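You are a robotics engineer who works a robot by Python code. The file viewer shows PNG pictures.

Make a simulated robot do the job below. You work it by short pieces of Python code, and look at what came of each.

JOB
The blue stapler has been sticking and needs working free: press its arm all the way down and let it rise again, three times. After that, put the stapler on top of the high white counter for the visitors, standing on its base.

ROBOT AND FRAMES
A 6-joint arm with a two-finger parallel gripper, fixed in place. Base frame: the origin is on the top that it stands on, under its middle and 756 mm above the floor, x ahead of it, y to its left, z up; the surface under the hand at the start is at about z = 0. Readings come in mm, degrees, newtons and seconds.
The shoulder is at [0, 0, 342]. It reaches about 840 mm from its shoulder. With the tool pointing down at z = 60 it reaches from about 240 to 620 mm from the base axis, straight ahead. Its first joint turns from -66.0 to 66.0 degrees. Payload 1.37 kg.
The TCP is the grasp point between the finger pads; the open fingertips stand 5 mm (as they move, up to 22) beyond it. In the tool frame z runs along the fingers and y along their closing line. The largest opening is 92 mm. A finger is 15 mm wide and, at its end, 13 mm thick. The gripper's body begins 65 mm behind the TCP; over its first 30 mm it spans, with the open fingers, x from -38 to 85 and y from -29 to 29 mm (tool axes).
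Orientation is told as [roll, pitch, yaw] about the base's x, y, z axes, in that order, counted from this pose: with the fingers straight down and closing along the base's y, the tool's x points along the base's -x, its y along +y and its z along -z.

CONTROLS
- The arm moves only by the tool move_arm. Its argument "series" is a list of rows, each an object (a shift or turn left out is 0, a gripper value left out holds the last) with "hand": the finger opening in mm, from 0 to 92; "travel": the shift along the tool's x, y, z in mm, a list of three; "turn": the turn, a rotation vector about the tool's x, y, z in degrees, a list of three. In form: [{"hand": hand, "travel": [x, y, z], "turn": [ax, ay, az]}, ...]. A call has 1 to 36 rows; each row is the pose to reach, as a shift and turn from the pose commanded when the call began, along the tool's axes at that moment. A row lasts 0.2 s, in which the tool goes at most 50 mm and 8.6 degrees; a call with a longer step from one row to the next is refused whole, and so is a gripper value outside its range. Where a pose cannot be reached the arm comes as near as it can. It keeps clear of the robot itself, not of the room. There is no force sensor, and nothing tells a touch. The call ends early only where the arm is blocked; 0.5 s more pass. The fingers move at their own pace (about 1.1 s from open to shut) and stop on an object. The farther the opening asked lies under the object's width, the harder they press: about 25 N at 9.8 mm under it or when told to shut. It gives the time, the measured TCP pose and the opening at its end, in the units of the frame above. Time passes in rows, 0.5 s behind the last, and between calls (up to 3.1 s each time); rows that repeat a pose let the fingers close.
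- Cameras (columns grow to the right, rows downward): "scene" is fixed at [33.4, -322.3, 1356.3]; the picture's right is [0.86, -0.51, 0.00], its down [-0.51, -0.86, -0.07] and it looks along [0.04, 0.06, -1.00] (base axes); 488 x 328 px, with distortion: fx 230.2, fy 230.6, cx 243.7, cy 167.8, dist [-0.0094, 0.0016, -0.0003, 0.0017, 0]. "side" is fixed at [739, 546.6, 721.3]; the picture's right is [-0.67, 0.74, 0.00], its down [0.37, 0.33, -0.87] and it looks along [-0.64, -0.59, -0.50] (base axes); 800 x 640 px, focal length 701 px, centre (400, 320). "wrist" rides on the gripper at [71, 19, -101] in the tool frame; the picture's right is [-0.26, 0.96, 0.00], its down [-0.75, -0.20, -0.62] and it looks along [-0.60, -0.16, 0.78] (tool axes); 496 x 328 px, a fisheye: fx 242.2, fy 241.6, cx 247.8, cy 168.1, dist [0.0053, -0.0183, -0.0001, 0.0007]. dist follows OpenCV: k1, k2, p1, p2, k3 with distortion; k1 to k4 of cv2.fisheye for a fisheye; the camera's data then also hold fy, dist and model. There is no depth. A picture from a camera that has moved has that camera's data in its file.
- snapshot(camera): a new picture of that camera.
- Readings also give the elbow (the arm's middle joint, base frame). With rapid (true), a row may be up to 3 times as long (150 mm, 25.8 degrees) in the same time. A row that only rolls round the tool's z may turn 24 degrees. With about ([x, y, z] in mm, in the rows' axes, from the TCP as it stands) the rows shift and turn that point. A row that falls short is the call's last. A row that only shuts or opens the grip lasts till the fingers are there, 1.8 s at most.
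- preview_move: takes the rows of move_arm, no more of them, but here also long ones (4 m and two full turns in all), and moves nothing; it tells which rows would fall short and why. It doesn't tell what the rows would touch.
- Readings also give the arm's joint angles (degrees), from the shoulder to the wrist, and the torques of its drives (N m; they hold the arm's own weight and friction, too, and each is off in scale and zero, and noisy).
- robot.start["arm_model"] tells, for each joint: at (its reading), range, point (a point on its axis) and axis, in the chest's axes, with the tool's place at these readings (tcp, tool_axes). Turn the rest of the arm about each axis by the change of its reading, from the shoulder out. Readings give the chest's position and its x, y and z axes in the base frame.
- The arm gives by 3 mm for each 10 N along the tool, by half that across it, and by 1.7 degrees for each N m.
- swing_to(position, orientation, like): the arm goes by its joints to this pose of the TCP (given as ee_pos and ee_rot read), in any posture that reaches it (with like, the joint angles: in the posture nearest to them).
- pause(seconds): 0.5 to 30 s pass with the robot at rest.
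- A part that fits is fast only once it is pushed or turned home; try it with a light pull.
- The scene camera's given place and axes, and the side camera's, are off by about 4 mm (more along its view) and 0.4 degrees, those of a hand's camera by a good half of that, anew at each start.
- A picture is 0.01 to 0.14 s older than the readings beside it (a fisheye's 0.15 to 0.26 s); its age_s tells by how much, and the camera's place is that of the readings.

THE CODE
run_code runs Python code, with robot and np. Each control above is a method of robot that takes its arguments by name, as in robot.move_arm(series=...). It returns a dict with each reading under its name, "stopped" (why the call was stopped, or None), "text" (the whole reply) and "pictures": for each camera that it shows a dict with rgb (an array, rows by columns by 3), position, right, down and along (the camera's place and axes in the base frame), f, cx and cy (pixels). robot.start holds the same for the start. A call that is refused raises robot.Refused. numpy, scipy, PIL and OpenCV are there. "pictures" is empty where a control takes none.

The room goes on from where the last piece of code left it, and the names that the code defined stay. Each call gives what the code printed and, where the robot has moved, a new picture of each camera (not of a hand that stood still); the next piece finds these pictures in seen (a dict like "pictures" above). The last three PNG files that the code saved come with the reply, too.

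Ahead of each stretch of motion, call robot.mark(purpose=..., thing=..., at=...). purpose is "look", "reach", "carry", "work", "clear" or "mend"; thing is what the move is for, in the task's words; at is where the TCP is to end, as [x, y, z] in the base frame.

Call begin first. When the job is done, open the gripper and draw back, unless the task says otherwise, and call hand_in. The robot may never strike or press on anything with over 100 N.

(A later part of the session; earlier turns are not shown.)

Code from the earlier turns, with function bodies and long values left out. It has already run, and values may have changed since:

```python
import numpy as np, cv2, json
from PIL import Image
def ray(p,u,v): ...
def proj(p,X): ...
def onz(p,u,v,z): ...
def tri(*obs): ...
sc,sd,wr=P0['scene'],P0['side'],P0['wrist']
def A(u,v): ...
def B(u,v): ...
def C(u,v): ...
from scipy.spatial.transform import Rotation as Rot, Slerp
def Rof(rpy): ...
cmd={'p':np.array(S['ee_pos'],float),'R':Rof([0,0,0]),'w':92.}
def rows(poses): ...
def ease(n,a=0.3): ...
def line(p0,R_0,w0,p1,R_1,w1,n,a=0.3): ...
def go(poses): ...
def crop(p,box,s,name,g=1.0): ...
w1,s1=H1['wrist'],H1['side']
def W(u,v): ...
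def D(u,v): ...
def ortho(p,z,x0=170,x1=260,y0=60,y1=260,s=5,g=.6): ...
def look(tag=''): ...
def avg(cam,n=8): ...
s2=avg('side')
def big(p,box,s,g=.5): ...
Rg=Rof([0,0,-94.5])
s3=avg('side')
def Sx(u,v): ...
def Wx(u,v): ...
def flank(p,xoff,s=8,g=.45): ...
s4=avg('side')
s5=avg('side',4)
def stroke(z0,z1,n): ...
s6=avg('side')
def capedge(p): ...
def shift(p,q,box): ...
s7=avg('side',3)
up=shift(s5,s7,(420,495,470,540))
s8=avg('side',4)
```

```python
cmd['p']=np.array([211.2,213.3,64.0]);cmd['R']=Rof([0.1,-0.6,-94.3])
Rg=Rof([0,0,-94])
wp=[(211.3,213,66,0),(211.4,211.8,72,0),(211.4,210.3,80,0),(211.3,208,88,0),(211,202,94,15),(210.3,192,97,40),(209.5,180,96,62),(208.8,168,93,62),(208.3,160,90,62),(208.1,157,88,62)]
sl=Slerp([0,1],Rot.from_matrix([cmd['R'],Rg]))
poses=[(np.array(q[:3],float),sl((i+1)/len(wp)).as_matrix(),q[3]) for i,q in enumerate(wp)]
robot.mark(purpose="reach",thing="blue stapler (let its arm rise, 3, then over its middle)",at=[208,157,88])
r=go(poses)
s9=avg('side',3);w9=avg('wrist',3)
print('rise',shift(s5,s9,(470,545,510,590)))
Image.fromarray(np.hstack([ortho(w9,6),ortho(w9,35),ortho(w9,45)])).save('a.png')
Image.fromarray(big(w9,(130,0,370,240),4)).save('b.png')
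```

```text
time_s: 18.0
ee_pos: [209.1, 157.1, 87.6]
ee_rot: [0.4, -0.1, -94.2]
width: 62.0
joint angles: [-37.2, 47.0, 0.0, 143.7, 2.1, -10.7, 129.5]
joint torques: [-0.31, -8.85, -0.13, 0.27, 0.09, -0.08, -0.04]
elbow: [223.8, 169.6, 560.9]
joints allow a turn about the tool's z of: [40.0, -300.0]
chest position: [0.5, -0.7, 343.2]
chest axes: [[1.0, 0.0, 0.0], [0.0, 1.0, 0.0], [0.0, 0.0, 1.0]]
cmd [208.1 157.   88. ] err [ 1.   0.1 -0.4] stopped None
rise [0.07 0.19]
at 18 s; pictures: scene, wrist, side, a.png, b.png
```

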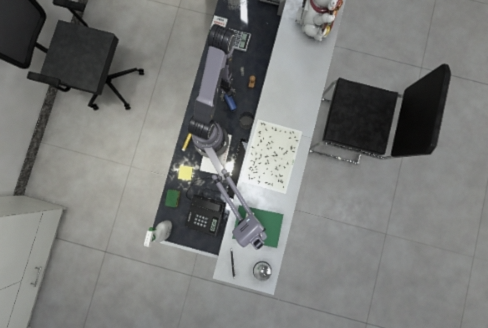

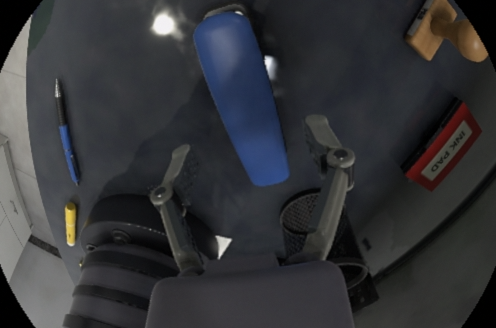

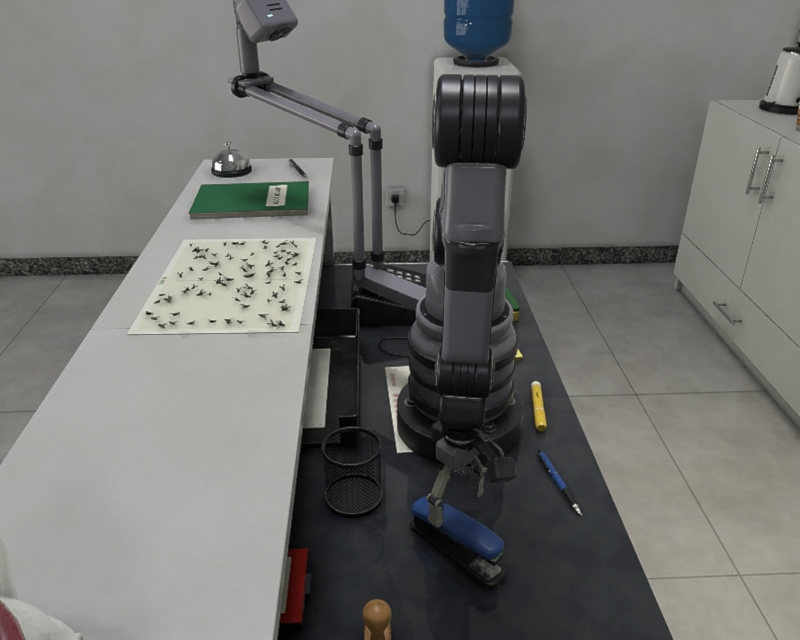

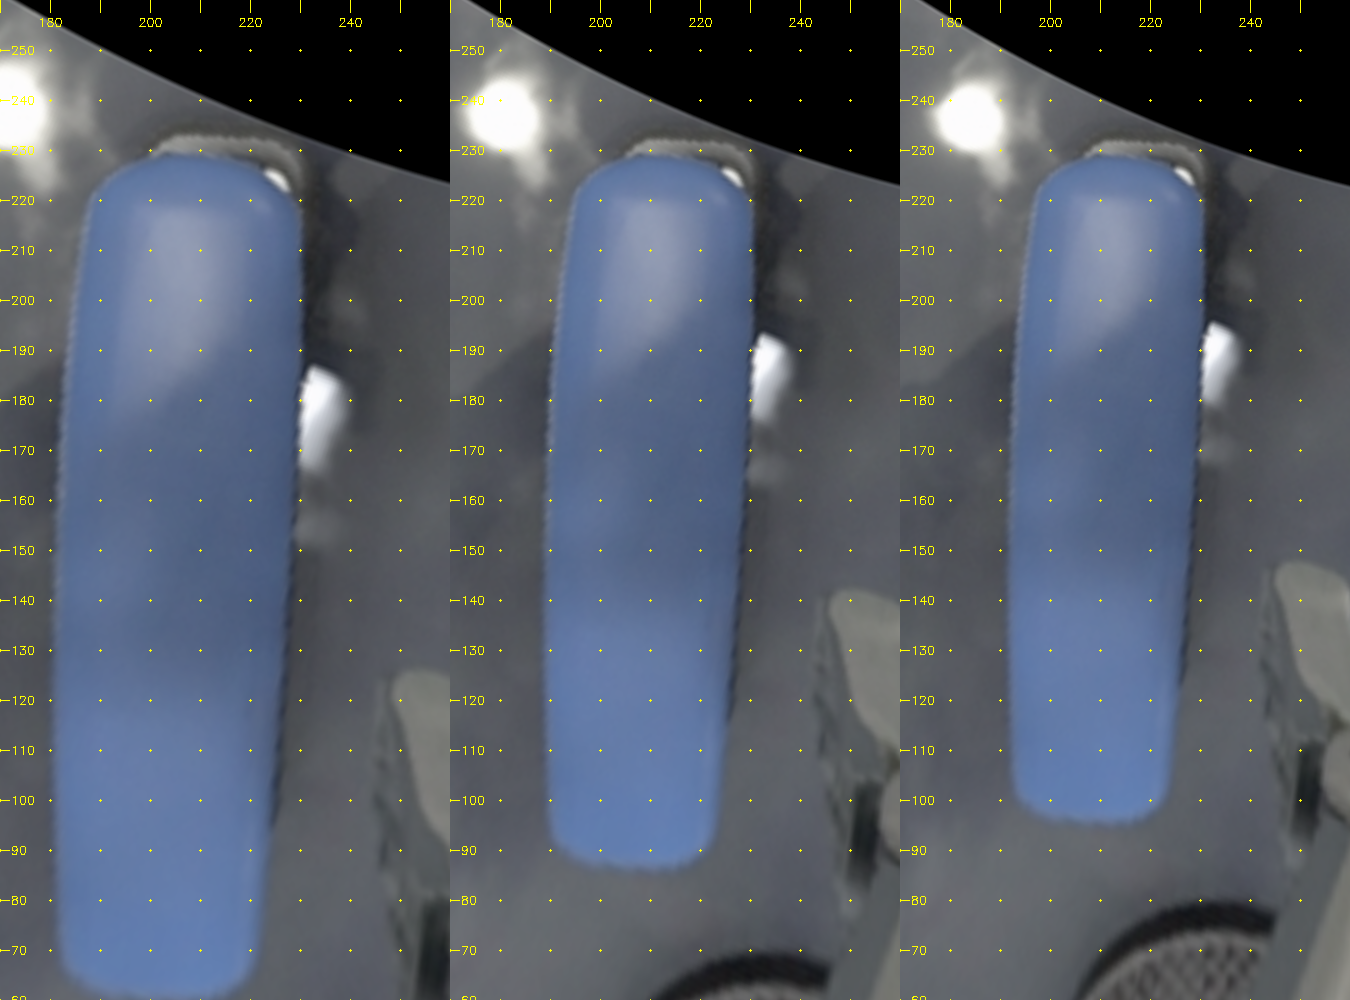

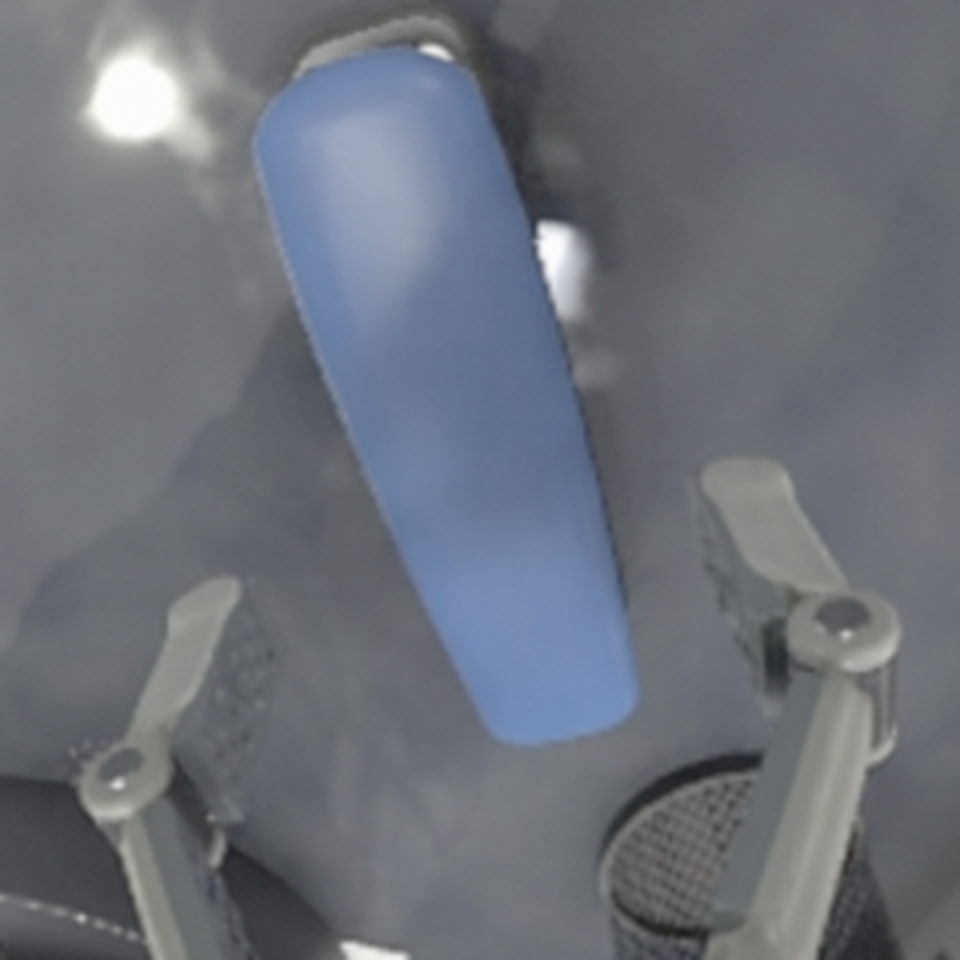

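```python
G=np.array([208.5,156,27.])
poses=line(cmd['p'],cmd['R'],62,G,Rg,62,7)
poses.append((G,Rg,20))
print(robot.preview_move(series=rows(poses))['text'])
robot.mark(purpose="reach",thing="blue stapler",at=list(G))
r=go(poses)
s10=avg('side',3);w10=avg('wrist',3)
Image.fromarray(big(s10,(390,450,530,600),7)).save('a.png')
Image.fromarray(big(w10,(130,0,370,260),4)).save('b.png')
```

```text
every row is in reach
time_s: 20.5
ee_pos: [210.2, 156.7, 28.3]
ee_rot: [0.0, 0.0, -94.3]
width: 33.9
joint angles: [-36.8, 59.3, 0.0, 139.8, 0.1, -19.1, 131.0]
joint torques: [-0.2, -8.57, -0.1, 1.29, 0.1, 0.06, 0.0]
elbow: [255.5, 196.7, 499.7]
joints allow a turn about the tool's z of: [40.0, -300.0]
chest position: [0.5, -0.7, 343.2]
chest axes: [[1.0, 0.0, 0.0], [0.0, 1.0, 0.0], [0.0, 0.0, 1.0]]
cmd [208.5 156.   27. ] err [1.7 0.7 1.3] stopped None
at 21 s; pictures: scene, wrist, side, a.png, b.png
```

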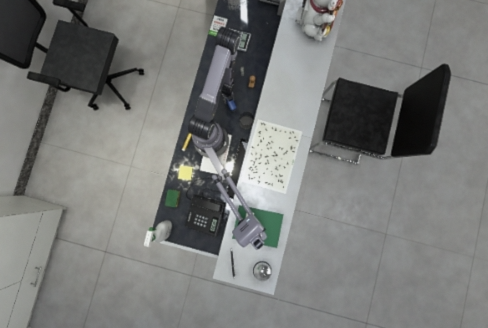

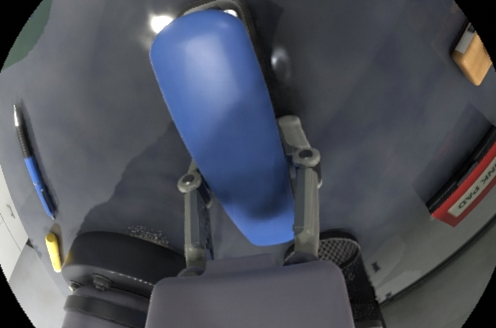

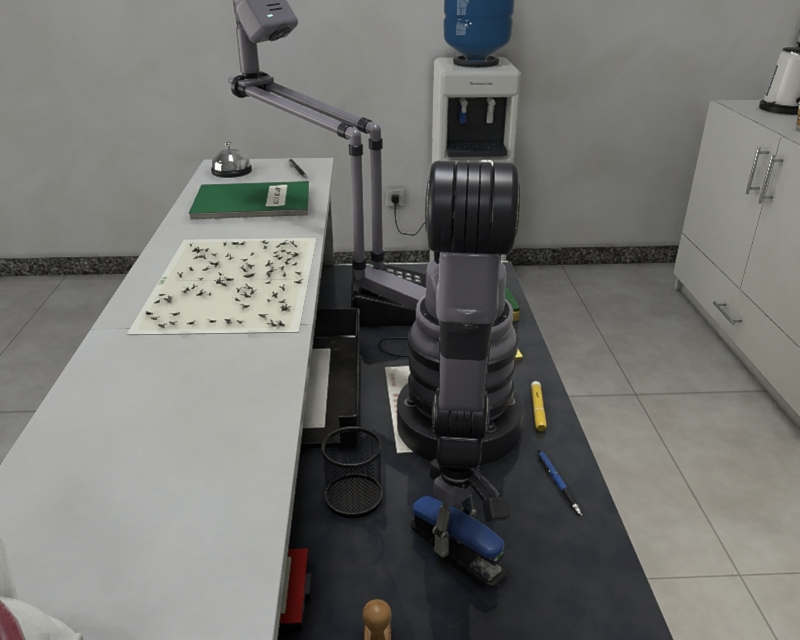

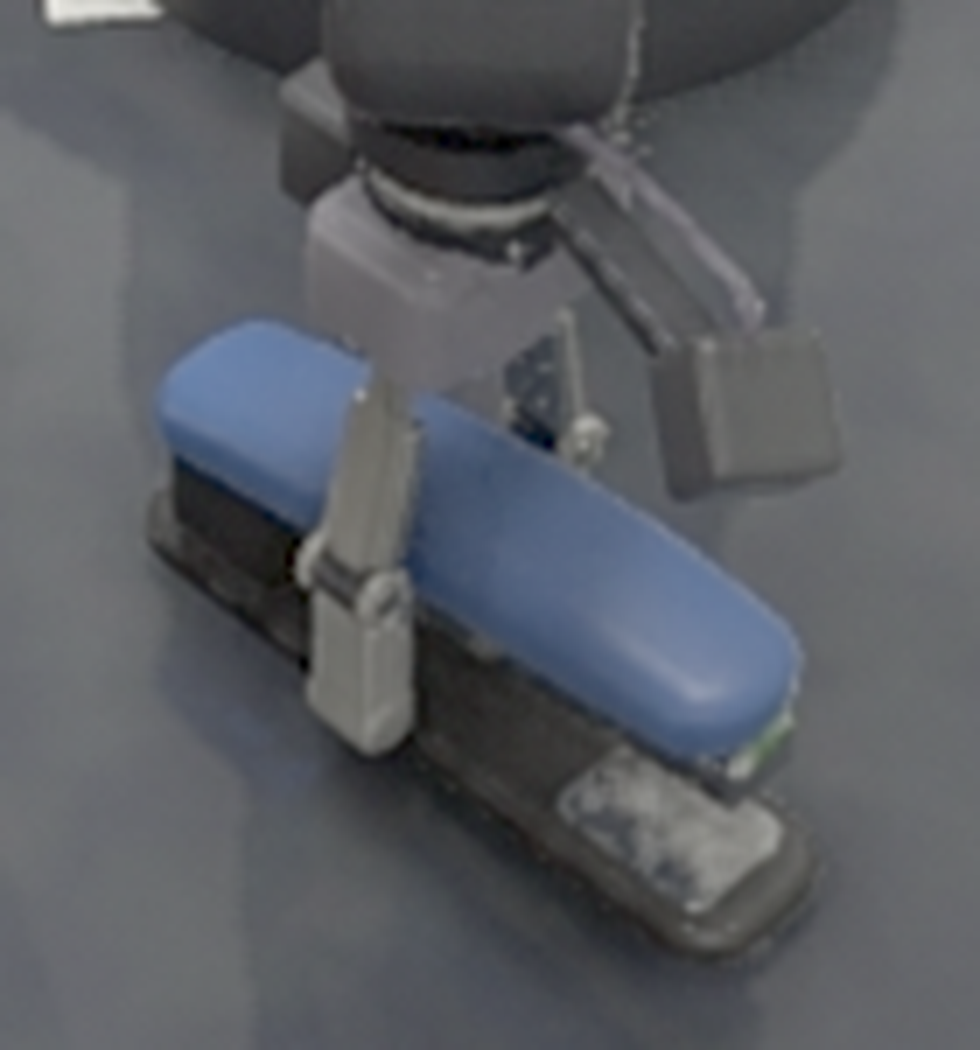

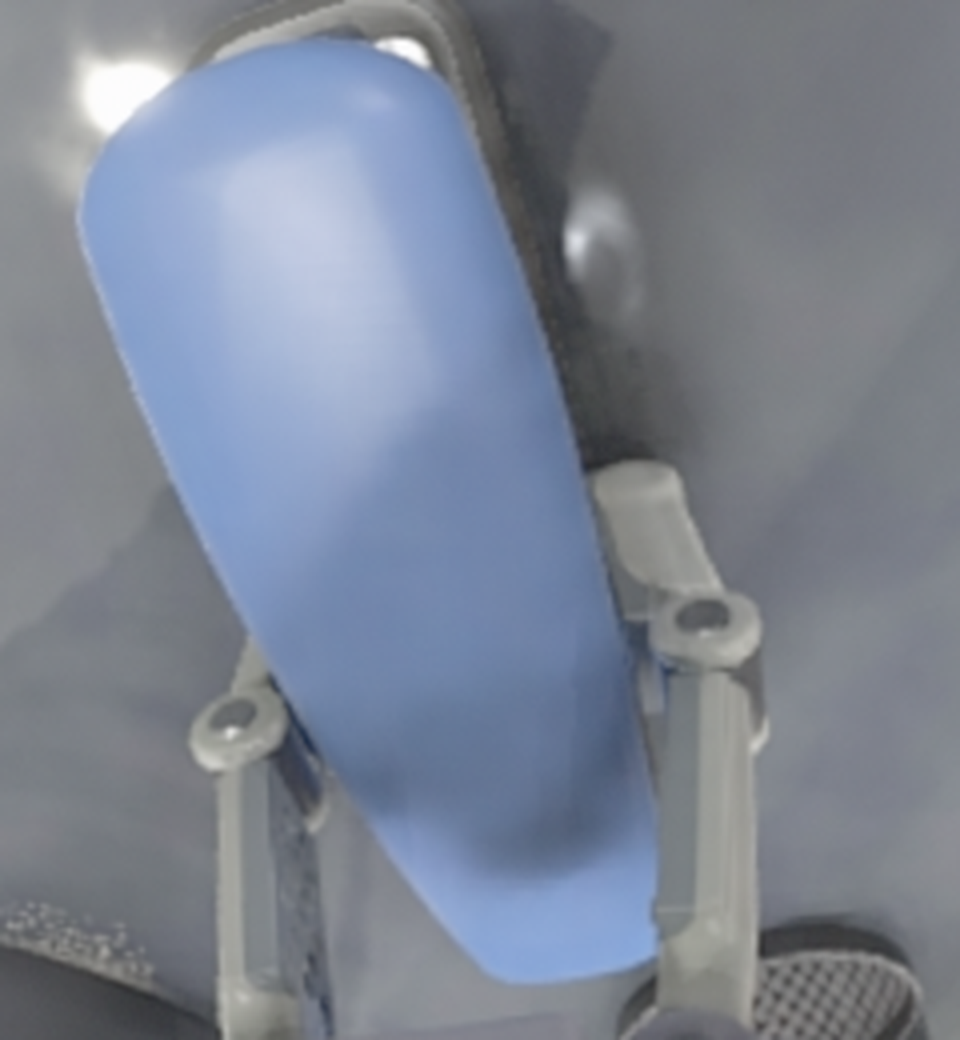

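```python
from scipy.interpolate import BSpline
T=np.array([467.,-42,318])
cp=np.array([G,[208.5,156,110],[228,160,260],[285,135,372],[400,25,368],[467,-42,352],T])
k=3;kn=np.r_[[0]*k,np.linspace(0,1,len(cp)-k+1),[1]*k]
u=np.linspace(0,1,2000);Q=BSpline(kn,cp,k)(u);L=np.r_[0,np.cumsum(np.linalg.norm(np.diff(Q,axis=0),axis=1))]
carry=[]
for s in ease(25,0.3):
    p=np.array([np.interp(s*L[-1],L,Q[:,i]) for i in range(3)])
    a=np.clip((s-0.15)/0.8,0,1);a=a*a*(3-2*a)
    R=Rof([0,0,-94-41*a]);carry.append((p,R,20))
    c=np.array([p+R@np.array([x,y,28]) for x in(-82,85) for y in(-32,32)])
    dd=((303-(c[:,0]-c[:,1]))/2**.5).min()
    print(p.round(0),round(-94-41*a),'to counter edge',round(dd),'bottom over top',round(c[:,2].min()-254))
print(L[-1],robot.preview_move(series=rows(carry))['text'])
```

```text
[209. 156.  28.] -94 to counter edge 99 bottom over top -254
[209. 156.  31.] -94 to counter edge 99 bottom over top -251
[209. 156.  40.] -94 to counter edge 99 bottom over top -242
[209. 156.  56.] -94 to counter edge 99 bottom over top -226
[210. 156.  78.] -94 to counter edge 98 bottom over top -204
[212. 156. 108.] -94 to counter edge 97 bottom over top -174
[215. 157. 141.] -94 to counter edge 95 bottom over top -141
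[219. 157. 175.] -96 to counter edge 93 bottom over top -107
[225. 156. 210.] -98 to counter edge 90 bottom over top -72
[233. 155. 244.] -101 to counter edge 86 bottom over top -38
[243. 152. 277.] -104 to counter edge 80 bottom over top -5
[257. 146. 309.] -109 to counter edge 70 bottom over top 27
[276. 135. 336.] -113 to counter edge 54 bottom over top 54
[299. 117. 355.] -117 to counter edge 30 bottom over top 73
[325.  96. 364.] -122 to counter edge 2 bottom over top 82
[350.  72. 368.] -126 to counter edge -28 bottom over top 86
[376.  48. 367.] -129 to counter edge -58 bottom over top 85
[401.  24. 364.] -132 to counter edge -89 bottom over top 82
[424.   0. 360.] -134 to counter edge -119 bottom over top 78
[444. -19. 353.] -135 to counter edge -146 bottom over top 71
[458. -34. 343.] -135 to counter edge -166 bottom over top 61
[465. -40. 330.] -135 to counter edge -175 bottom over top 48
[467. -42. 322.] -135 to counter edge -177 bottom over top 40
[467. -42. 318.] -135 to counter edge -178 bottom over top 36
[467. -42. 318.] -135 to counter edge -178 bottom over top 36
612.2928419839925 every row is in reach
at 21 s; pictures: scene, wrist, side
```

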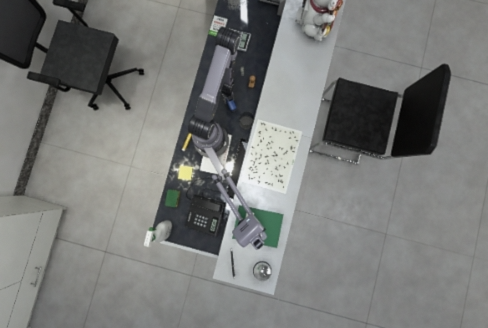

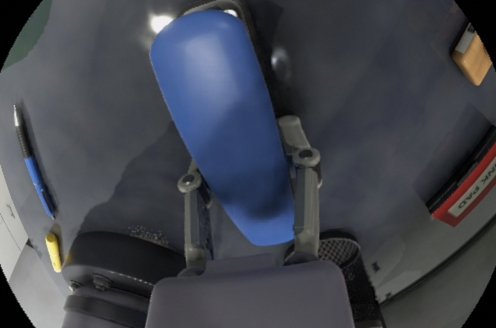

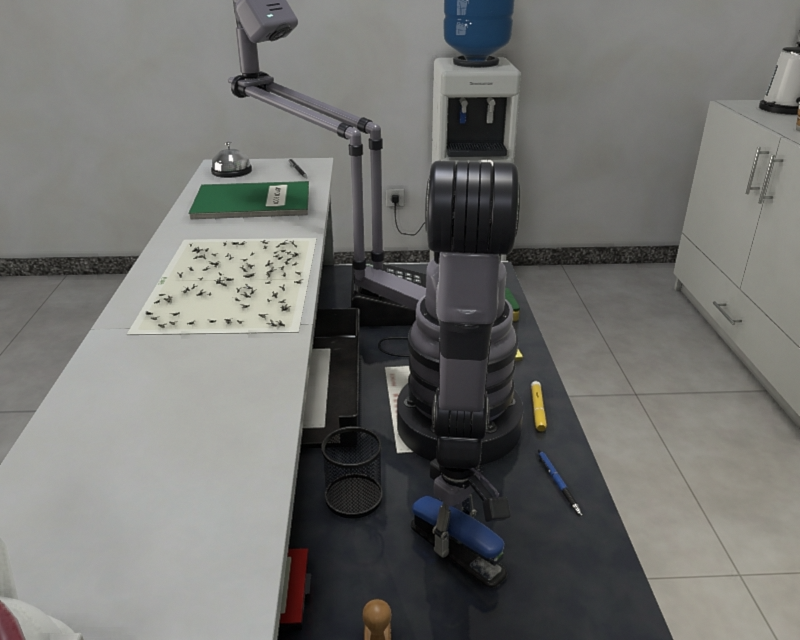

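```python
robot.mark(purpose="carry",thing="blue stapler",at=list(T))
r=go(carry[:-1]+[(T,Rof([0,0,-135]),20)])
s11=avg('side',3);w11=avg('wrist',4)
print({a:b for a,b in w11.items() if a!='rgb'})
Image.fromarray(big(w11,(0,0,496,328),3,.8)).save('b.png')
Image.fromarray(big(s11,(60,260,300,480),4,.8)).save('a.png')
```

```text
time_s: 25.8
ee_pos: [465.8, -41.1, 318.7]
ee_rot: [0.1, -0.2, -134.7]
width: 34.3
joint angles: [4.9, 31.3, 0.0, 90.0, -0.3, 58.9, 130.1]
joint torques: [0.15, -11.63, -0.19, -3.82, 0.02, -0.07, -0.02]
elbow: [210.3, -21.8, 632.1]
joints allow a turn about the tool's z of: [40.0, -300.0]
chest position: [0.5, -0.7, 343.2]
chest axes: [[1.0, 0.0, 0.0], [0.0, 1.0, 0.0], [0.0, 0.0, 1.0]]
cmd [467. -42. 318.] err [-1.2  0.9  0.7] stopped None
{'position': array([530.6,  -3.3, 418.2]), 'right': array([ 0.5007, -0.8656,  0.0018]), 'down': array([-0.6737, -0.3884,  0.6286]), 'along': array([-0.5434, -0.316 , -0.7777]), 'f': 242.2, 'cx': 247.8, 'cy': 168.1, 'fy': 241.6, 'dist': array([ 0.0053, -0.0183, -0.0001,  0.0007]), 'model': 'fisheye', 'age_s': 0.211}
at 26 s; pictures: scene, wrist, side, b.png, a.png
```

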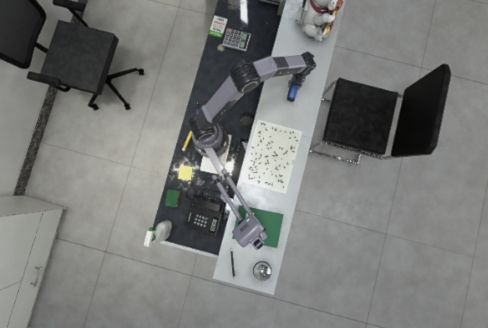

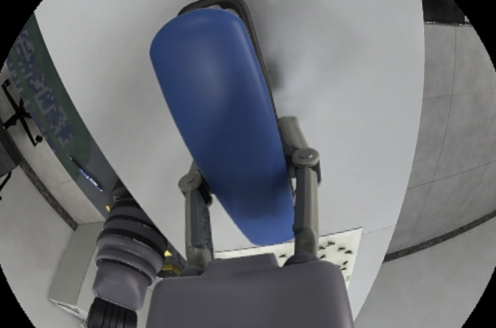

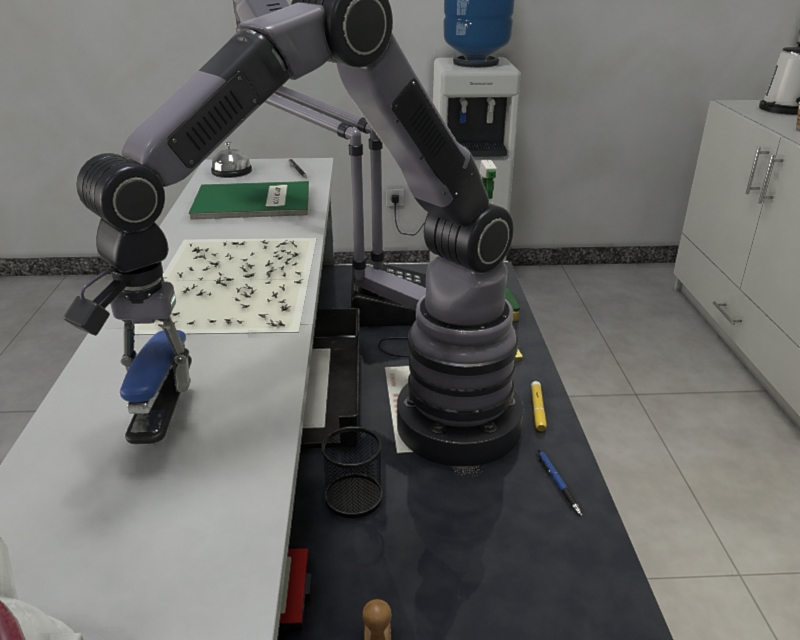

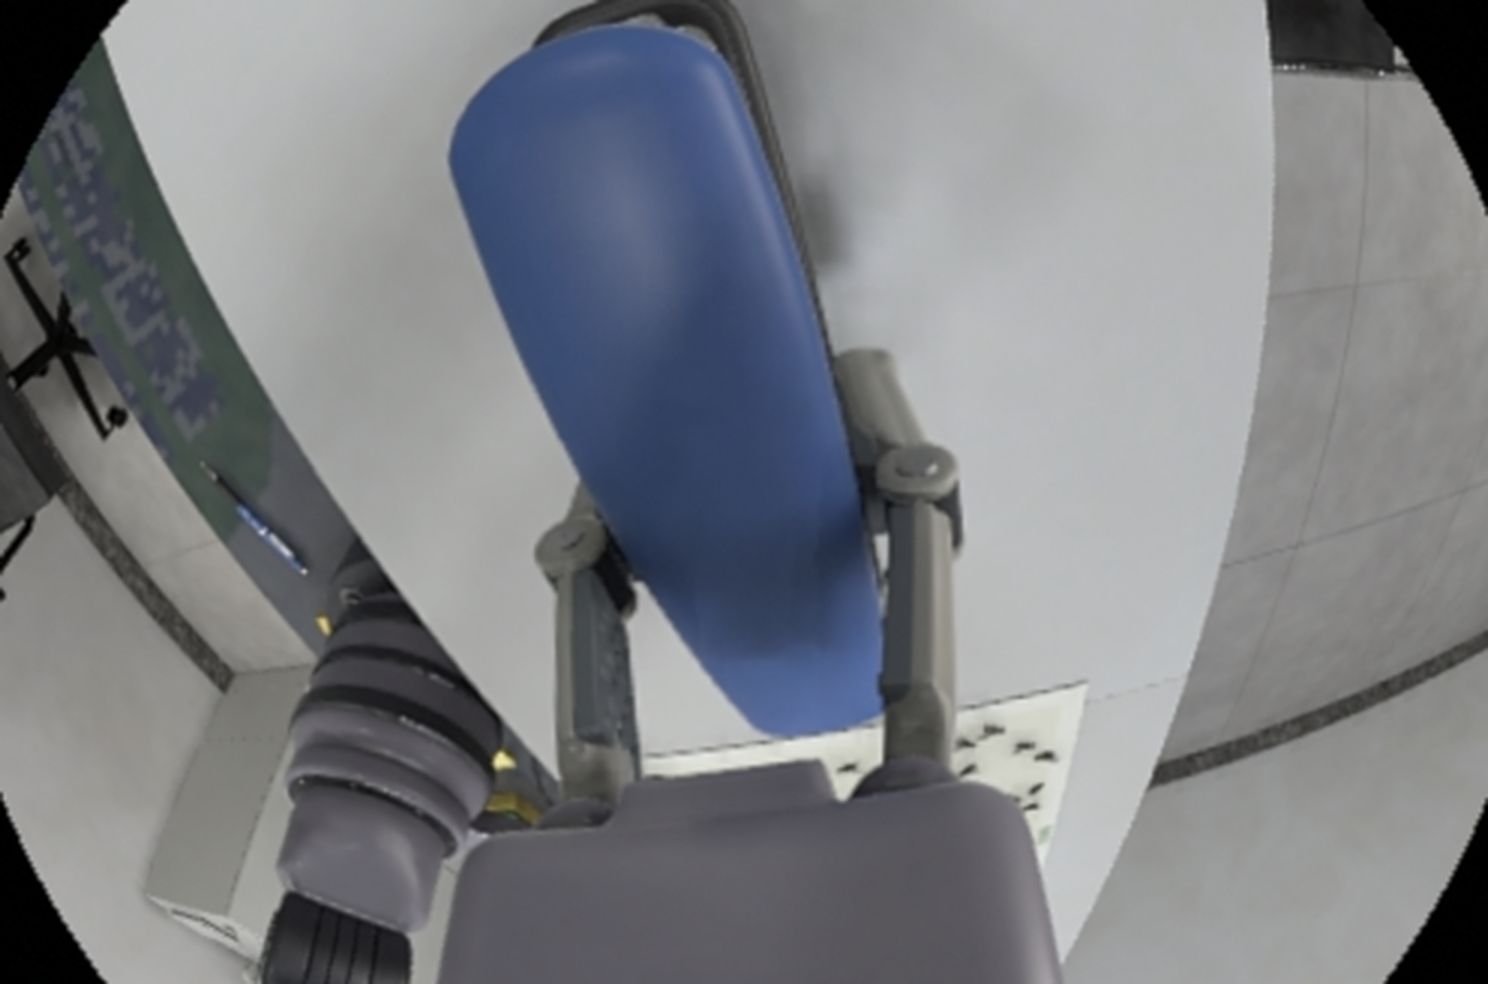

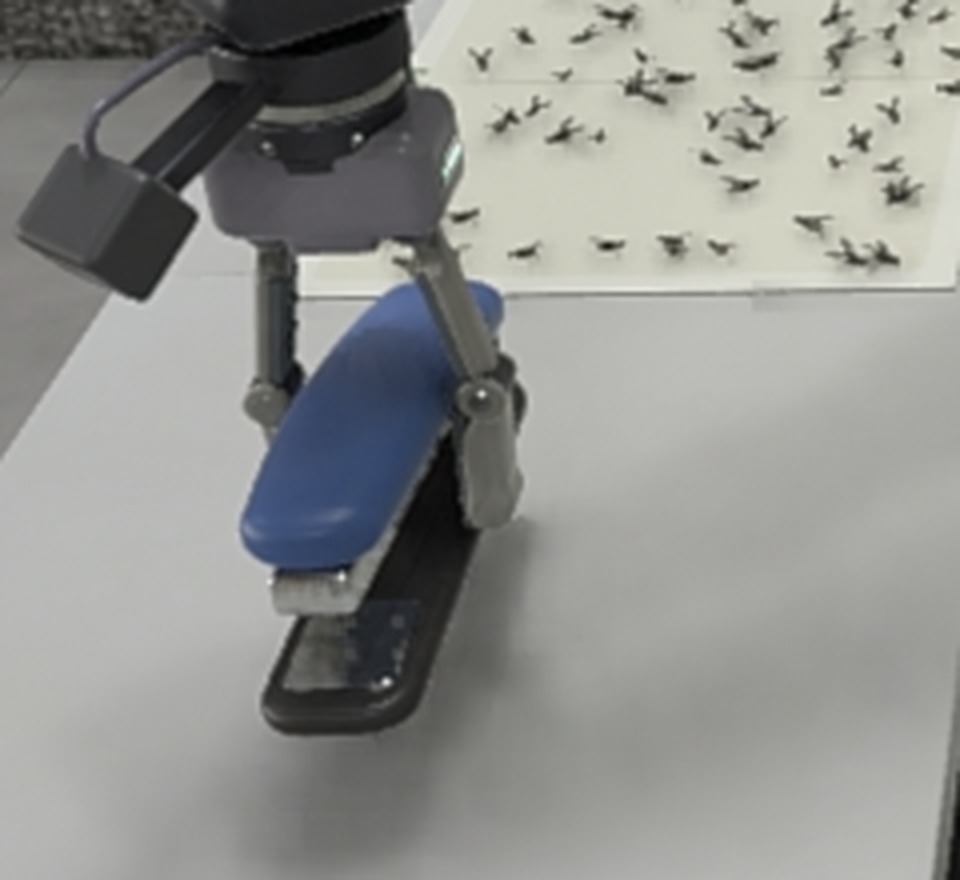

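```python
q=(1087.5/3-.5,682.5/3-.5)
print(tri((w11,*q),(wr,*C(126,361))),tri((w11,*q),(sc,*B(712,656))),tri((w11,*q),(wr,*C(126,361)),(sd,128,333),(sc,*B(712,656))))
# counter's inner edge, seen by the wrist camera now and at the start, and by the side camera
for z in (246,250,254,258):
    f=lambda X:round((X[0]-X[1])/2**.5,1)
    print(z,'now',[f(onz(w11,u/3-.33,v/3-.33,z)) for u,v in[(104,36),(205,290),(355,530),(555,780)]],'start',[f(onz(wr,*C(u,v),z)) for u,v in[(170,172),(400,272),(685,408)]],'side',[f(onz(sd,*q_,z)) for q_ in[(313,330),(278,635)]],
      '| outer now',[f(onz(w11,u/3-.33,v/3-.33,z)) for u,v in[(1268,10),(1268,296),(1222,565),(1150,785)]],'start',[f(onz(wr,*C(u,v),z)) for u,v in[(117,383),(250,462),(420,510)]],'side',[f(onz(sd,*q_,z)) for q_ in[(0,463),(92,329)]])
```

```text
(array([ 403.4, -242.8,  252.5]), [0.9, 0.9]) (array([ 405.3, -245. ,  251.8]), [3.0, 3.0]) (array([ 403.2, -244.1,  253.5]), [2.5, 0.7, 4.5, 4.8])
246 now [np.float64(209.0), np.float64(206.9), np.float64(208.2), np.float64(207.8)] start [np.float64(218.3), np.float64(216.3), np.float64(220.3)] side [np.float64(215.5), np.float64(213.6)] | outer now [np.float64(515.0), np.float64(514.1), np.float64(514.4), np.float64(514.8)] start [np.float64(518.6), np.float64(554.0), np.float64(524.5)] side [np.float64(514.4), np.float64(511.4)]
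250 now [np.float64(212.9), np.float64(210.8), np.float64(212.1), np.float64(211.7)] start [np.float64(215.7), np.float64(213.8), np.float64(217.8)] side [np.float64(214.9), np.float64(213.0)] | outer now [np.float64(511.8), np.float64(510.9), np.float64(511.2), np.float64(511.6)] start [np.float64(512.2), np.float64(547.1), np.float64(518.0)] side [np.float64(511.2), np.float64(508.2)]
254 now [np.float64(216.8), np.float64(214.8), np.float64(216.1), np.float64(215.7)] start [np.float64(213.2), np.float64(211.3), np.float64(215.2)] side [np.float64(214.2), np.float64(212.3)] | outer now [np.float64(508.7), np.float64(507.8), np.float64(508.1), np.float64(508.4)] start [np.float64(505.8), np.float64(540.3), np.float64(511.5)] side [np.float64(508.0), np.float64(505.1)]
258 now [np.float64(220.7), np.float64(218.8), np.float64(220.0), np.float64(219.6)] start [np.float64(210.6), np.float64(208.7), np.float64(212.6)] side [np.float64(213.5), np.float64(211.7)] | outer now [np.float64(505.5), np.float64(504.6), np.float64(504.9), np.float64(505.2)] start [np.float64(499.4), np.float64(533.4), np.float64(505.1)] side [np.float64(504.9), np.float64(501.9)]
at 26 s; pictures: none, as the robot has not moved
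```

```python
Rp=Rof([0,0,-135])
robot.mark(purpose="carry",thing="blue stapler",at=[467,-42,277])
r=go([(np.array([467.,-42,z]),Rp,20) for z in (315,308,299,291,285,281,278.5,277)])
s12=avg('side',3);w12=avg('wrist',3)
Image.fromarray(big(s12,(80,320,260,500),5,.8)).save('a.png')
print('shift in grip',shift(w11,w12,(160,20,290,130)))
```

```text
time_s: 27.6
ee_pos: [467.2, -43.0, 285.2]
ee_rot: [0.2, -0.1, -134.8]
width: 34.3
joint angles: [5.2, 33.8, 0.0, 93.0, -0.2, 53.1, 129.7]
joint torques: [0.34, -4.53, -0.16, -0.92, -0.01, -0.96, 0.28]
elbow: [223.4, -20.8, 622.1]
joints allow a turn about the tool's z of: [40.0, -300.0]
chest position: [0.5, -0.7, 343.2]
chest axes: [[1.0, 0.0, 0.0002], [0.0, 1.0, 0.0], [-0.0002, 0.0, 1.0]]
cmd [467. -42. 277.] err [ 0.2 -1.   8.2] stopped None
shift in grip [ 0.21 -0.13]
at 28 s; pictures: scene, wrist, side, a.png
```

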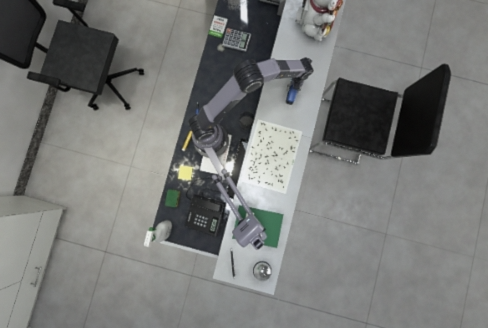

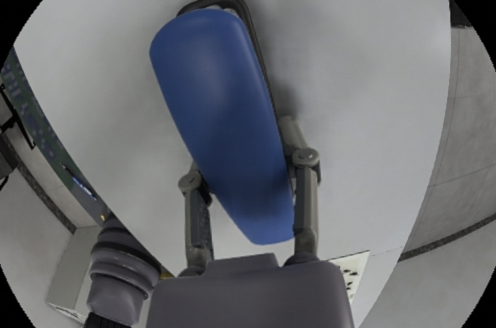

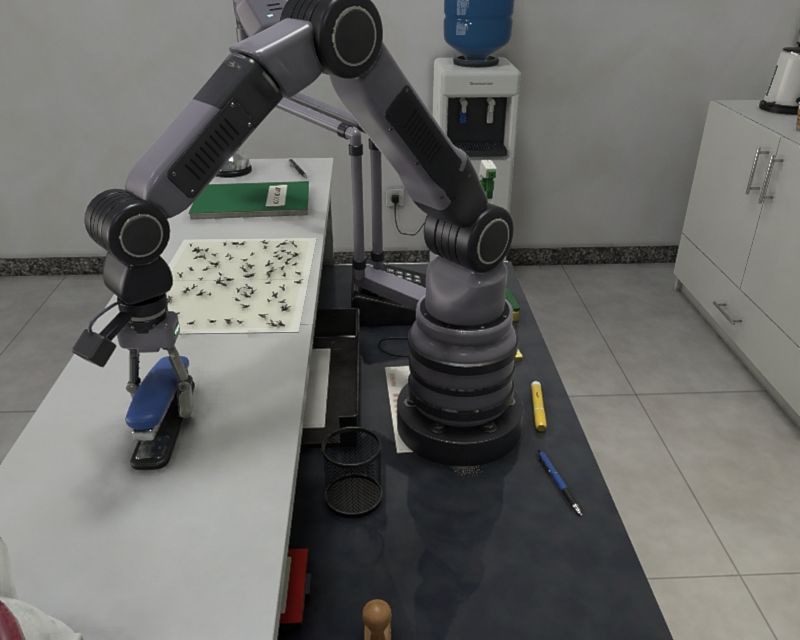

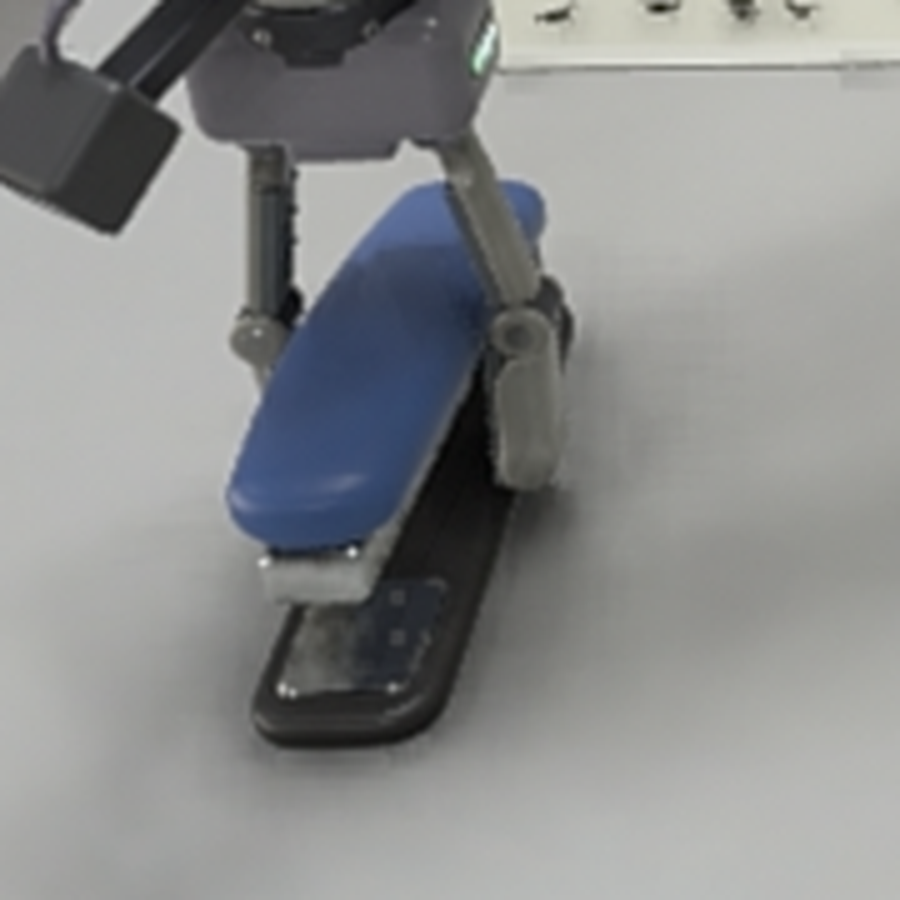

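```python
P=lambda z:np.array([467.,-42,z])
poses=[(P(282),Rp,20),(P(284),Rp,20),(P(284),Rp,66)]+line(P(284),Rp,66,P(410),Rp,80,8)
robot.mark(purpose="clear",thing="blue stapler",at=[467,-42,410])
r=go(poses)
s13=avg('side',3);w13=avg('wrist',3)
Image.fromarray(big(s13,(80,320,260,500),5,.8)).save('a.png')
d=np.abs(s13['rgb']-sd['rgb']).mean(2)
Image.fromarray(np.clip(d*4,0,255).astype(np.uint8)).save('b.png')
```

```text
time_s: 31.2
ee_pos: [465.5, -42.4, 409.4]
ee_rot: [0.0, -0.1, -135.2]
width: 82.8
joint angles: [5.1, 26.6, 0.0, 78.7, 0.0, 74.7, 130.1]
joint torques: [0.54, -9.3, 0.04, -4.01, 0.06, -0.02, -0.04]
elbow: [187.2, -17.8, 650.0]
joints allow a turn about the tool's z of: [40.0, -300.0]
chest position: [0.5, -0.7, 343.2]
chest axes: [[1.0, 0.0, 0.0], [0.0, 1.0, 0.0], [0.0, 0.0, 1.0]]
cmd [467. -42. 410.] err [-1.5 -0.4 -0.6] stopped None
at 31 s; pictures: scene, wrist, side, a.png, b.png
```

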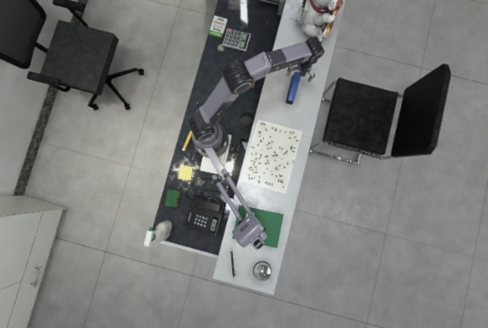

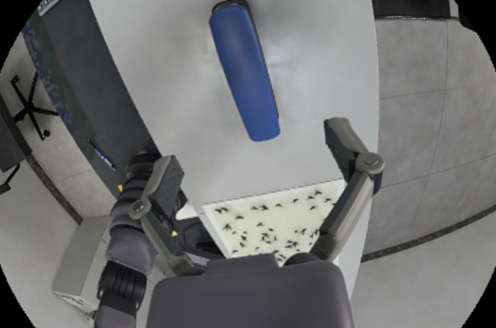

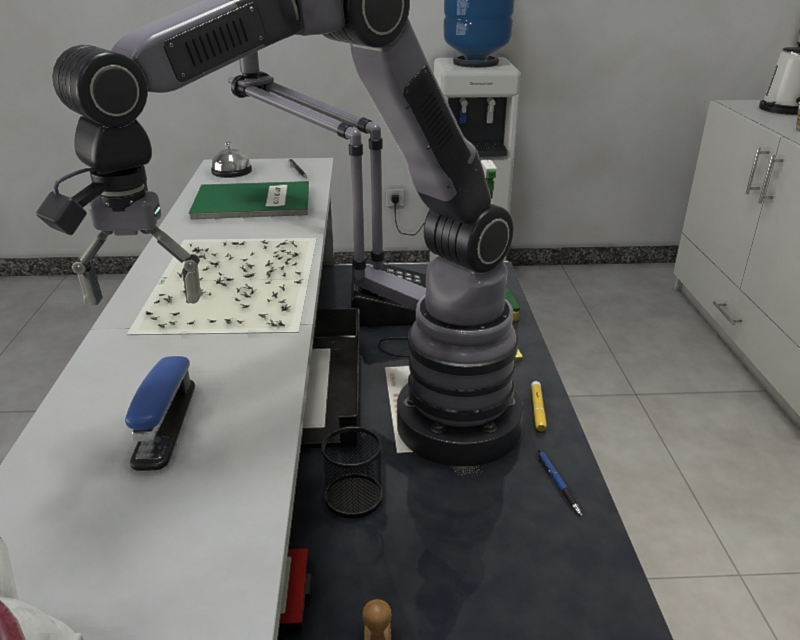

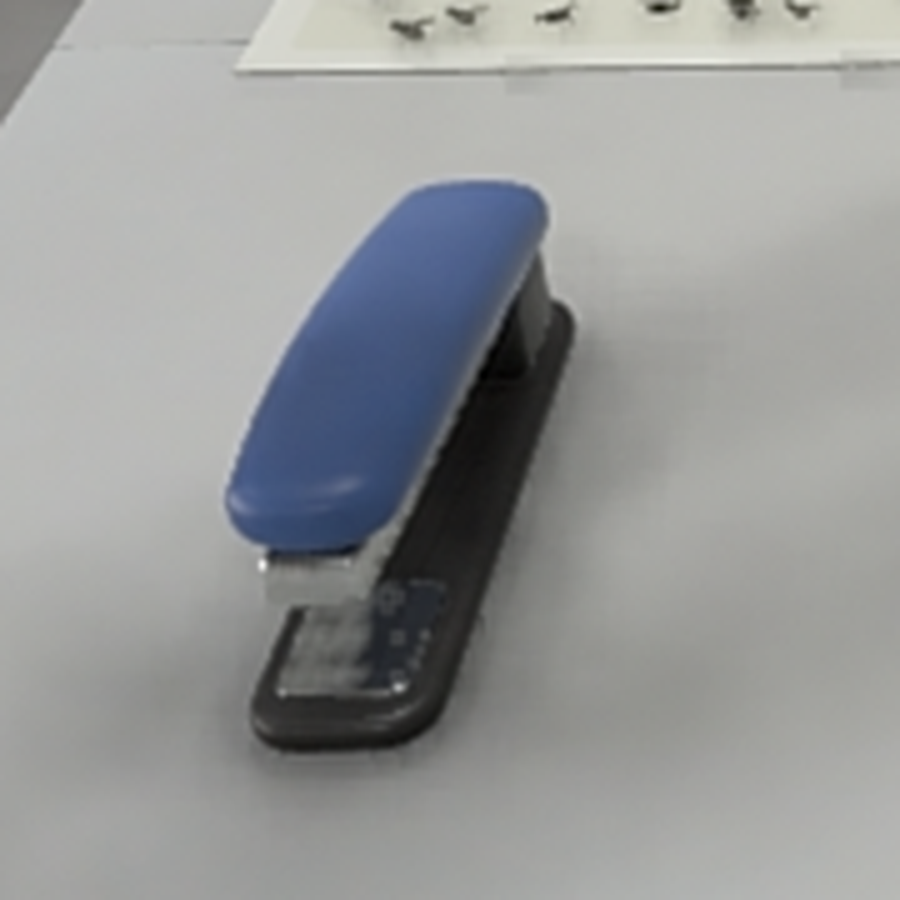

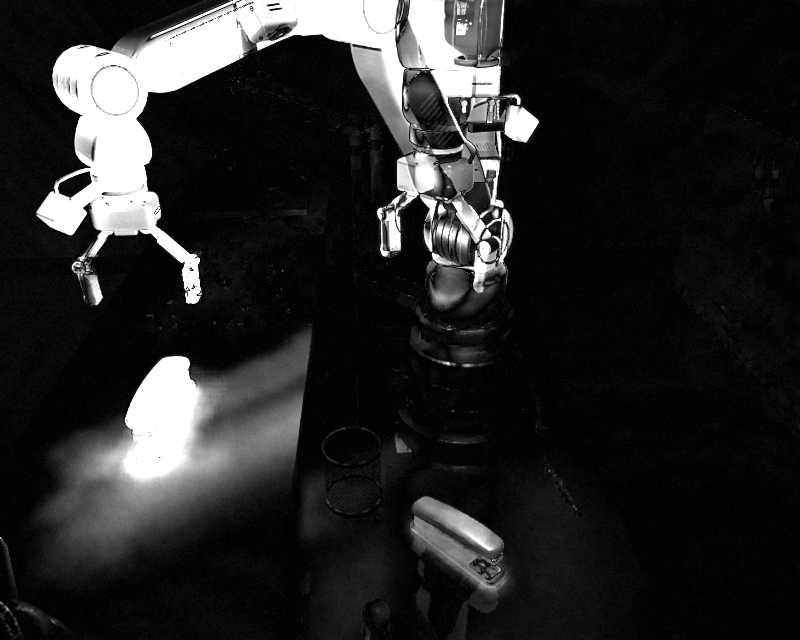

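Request:
hand_in()

```text
Handed in.
```

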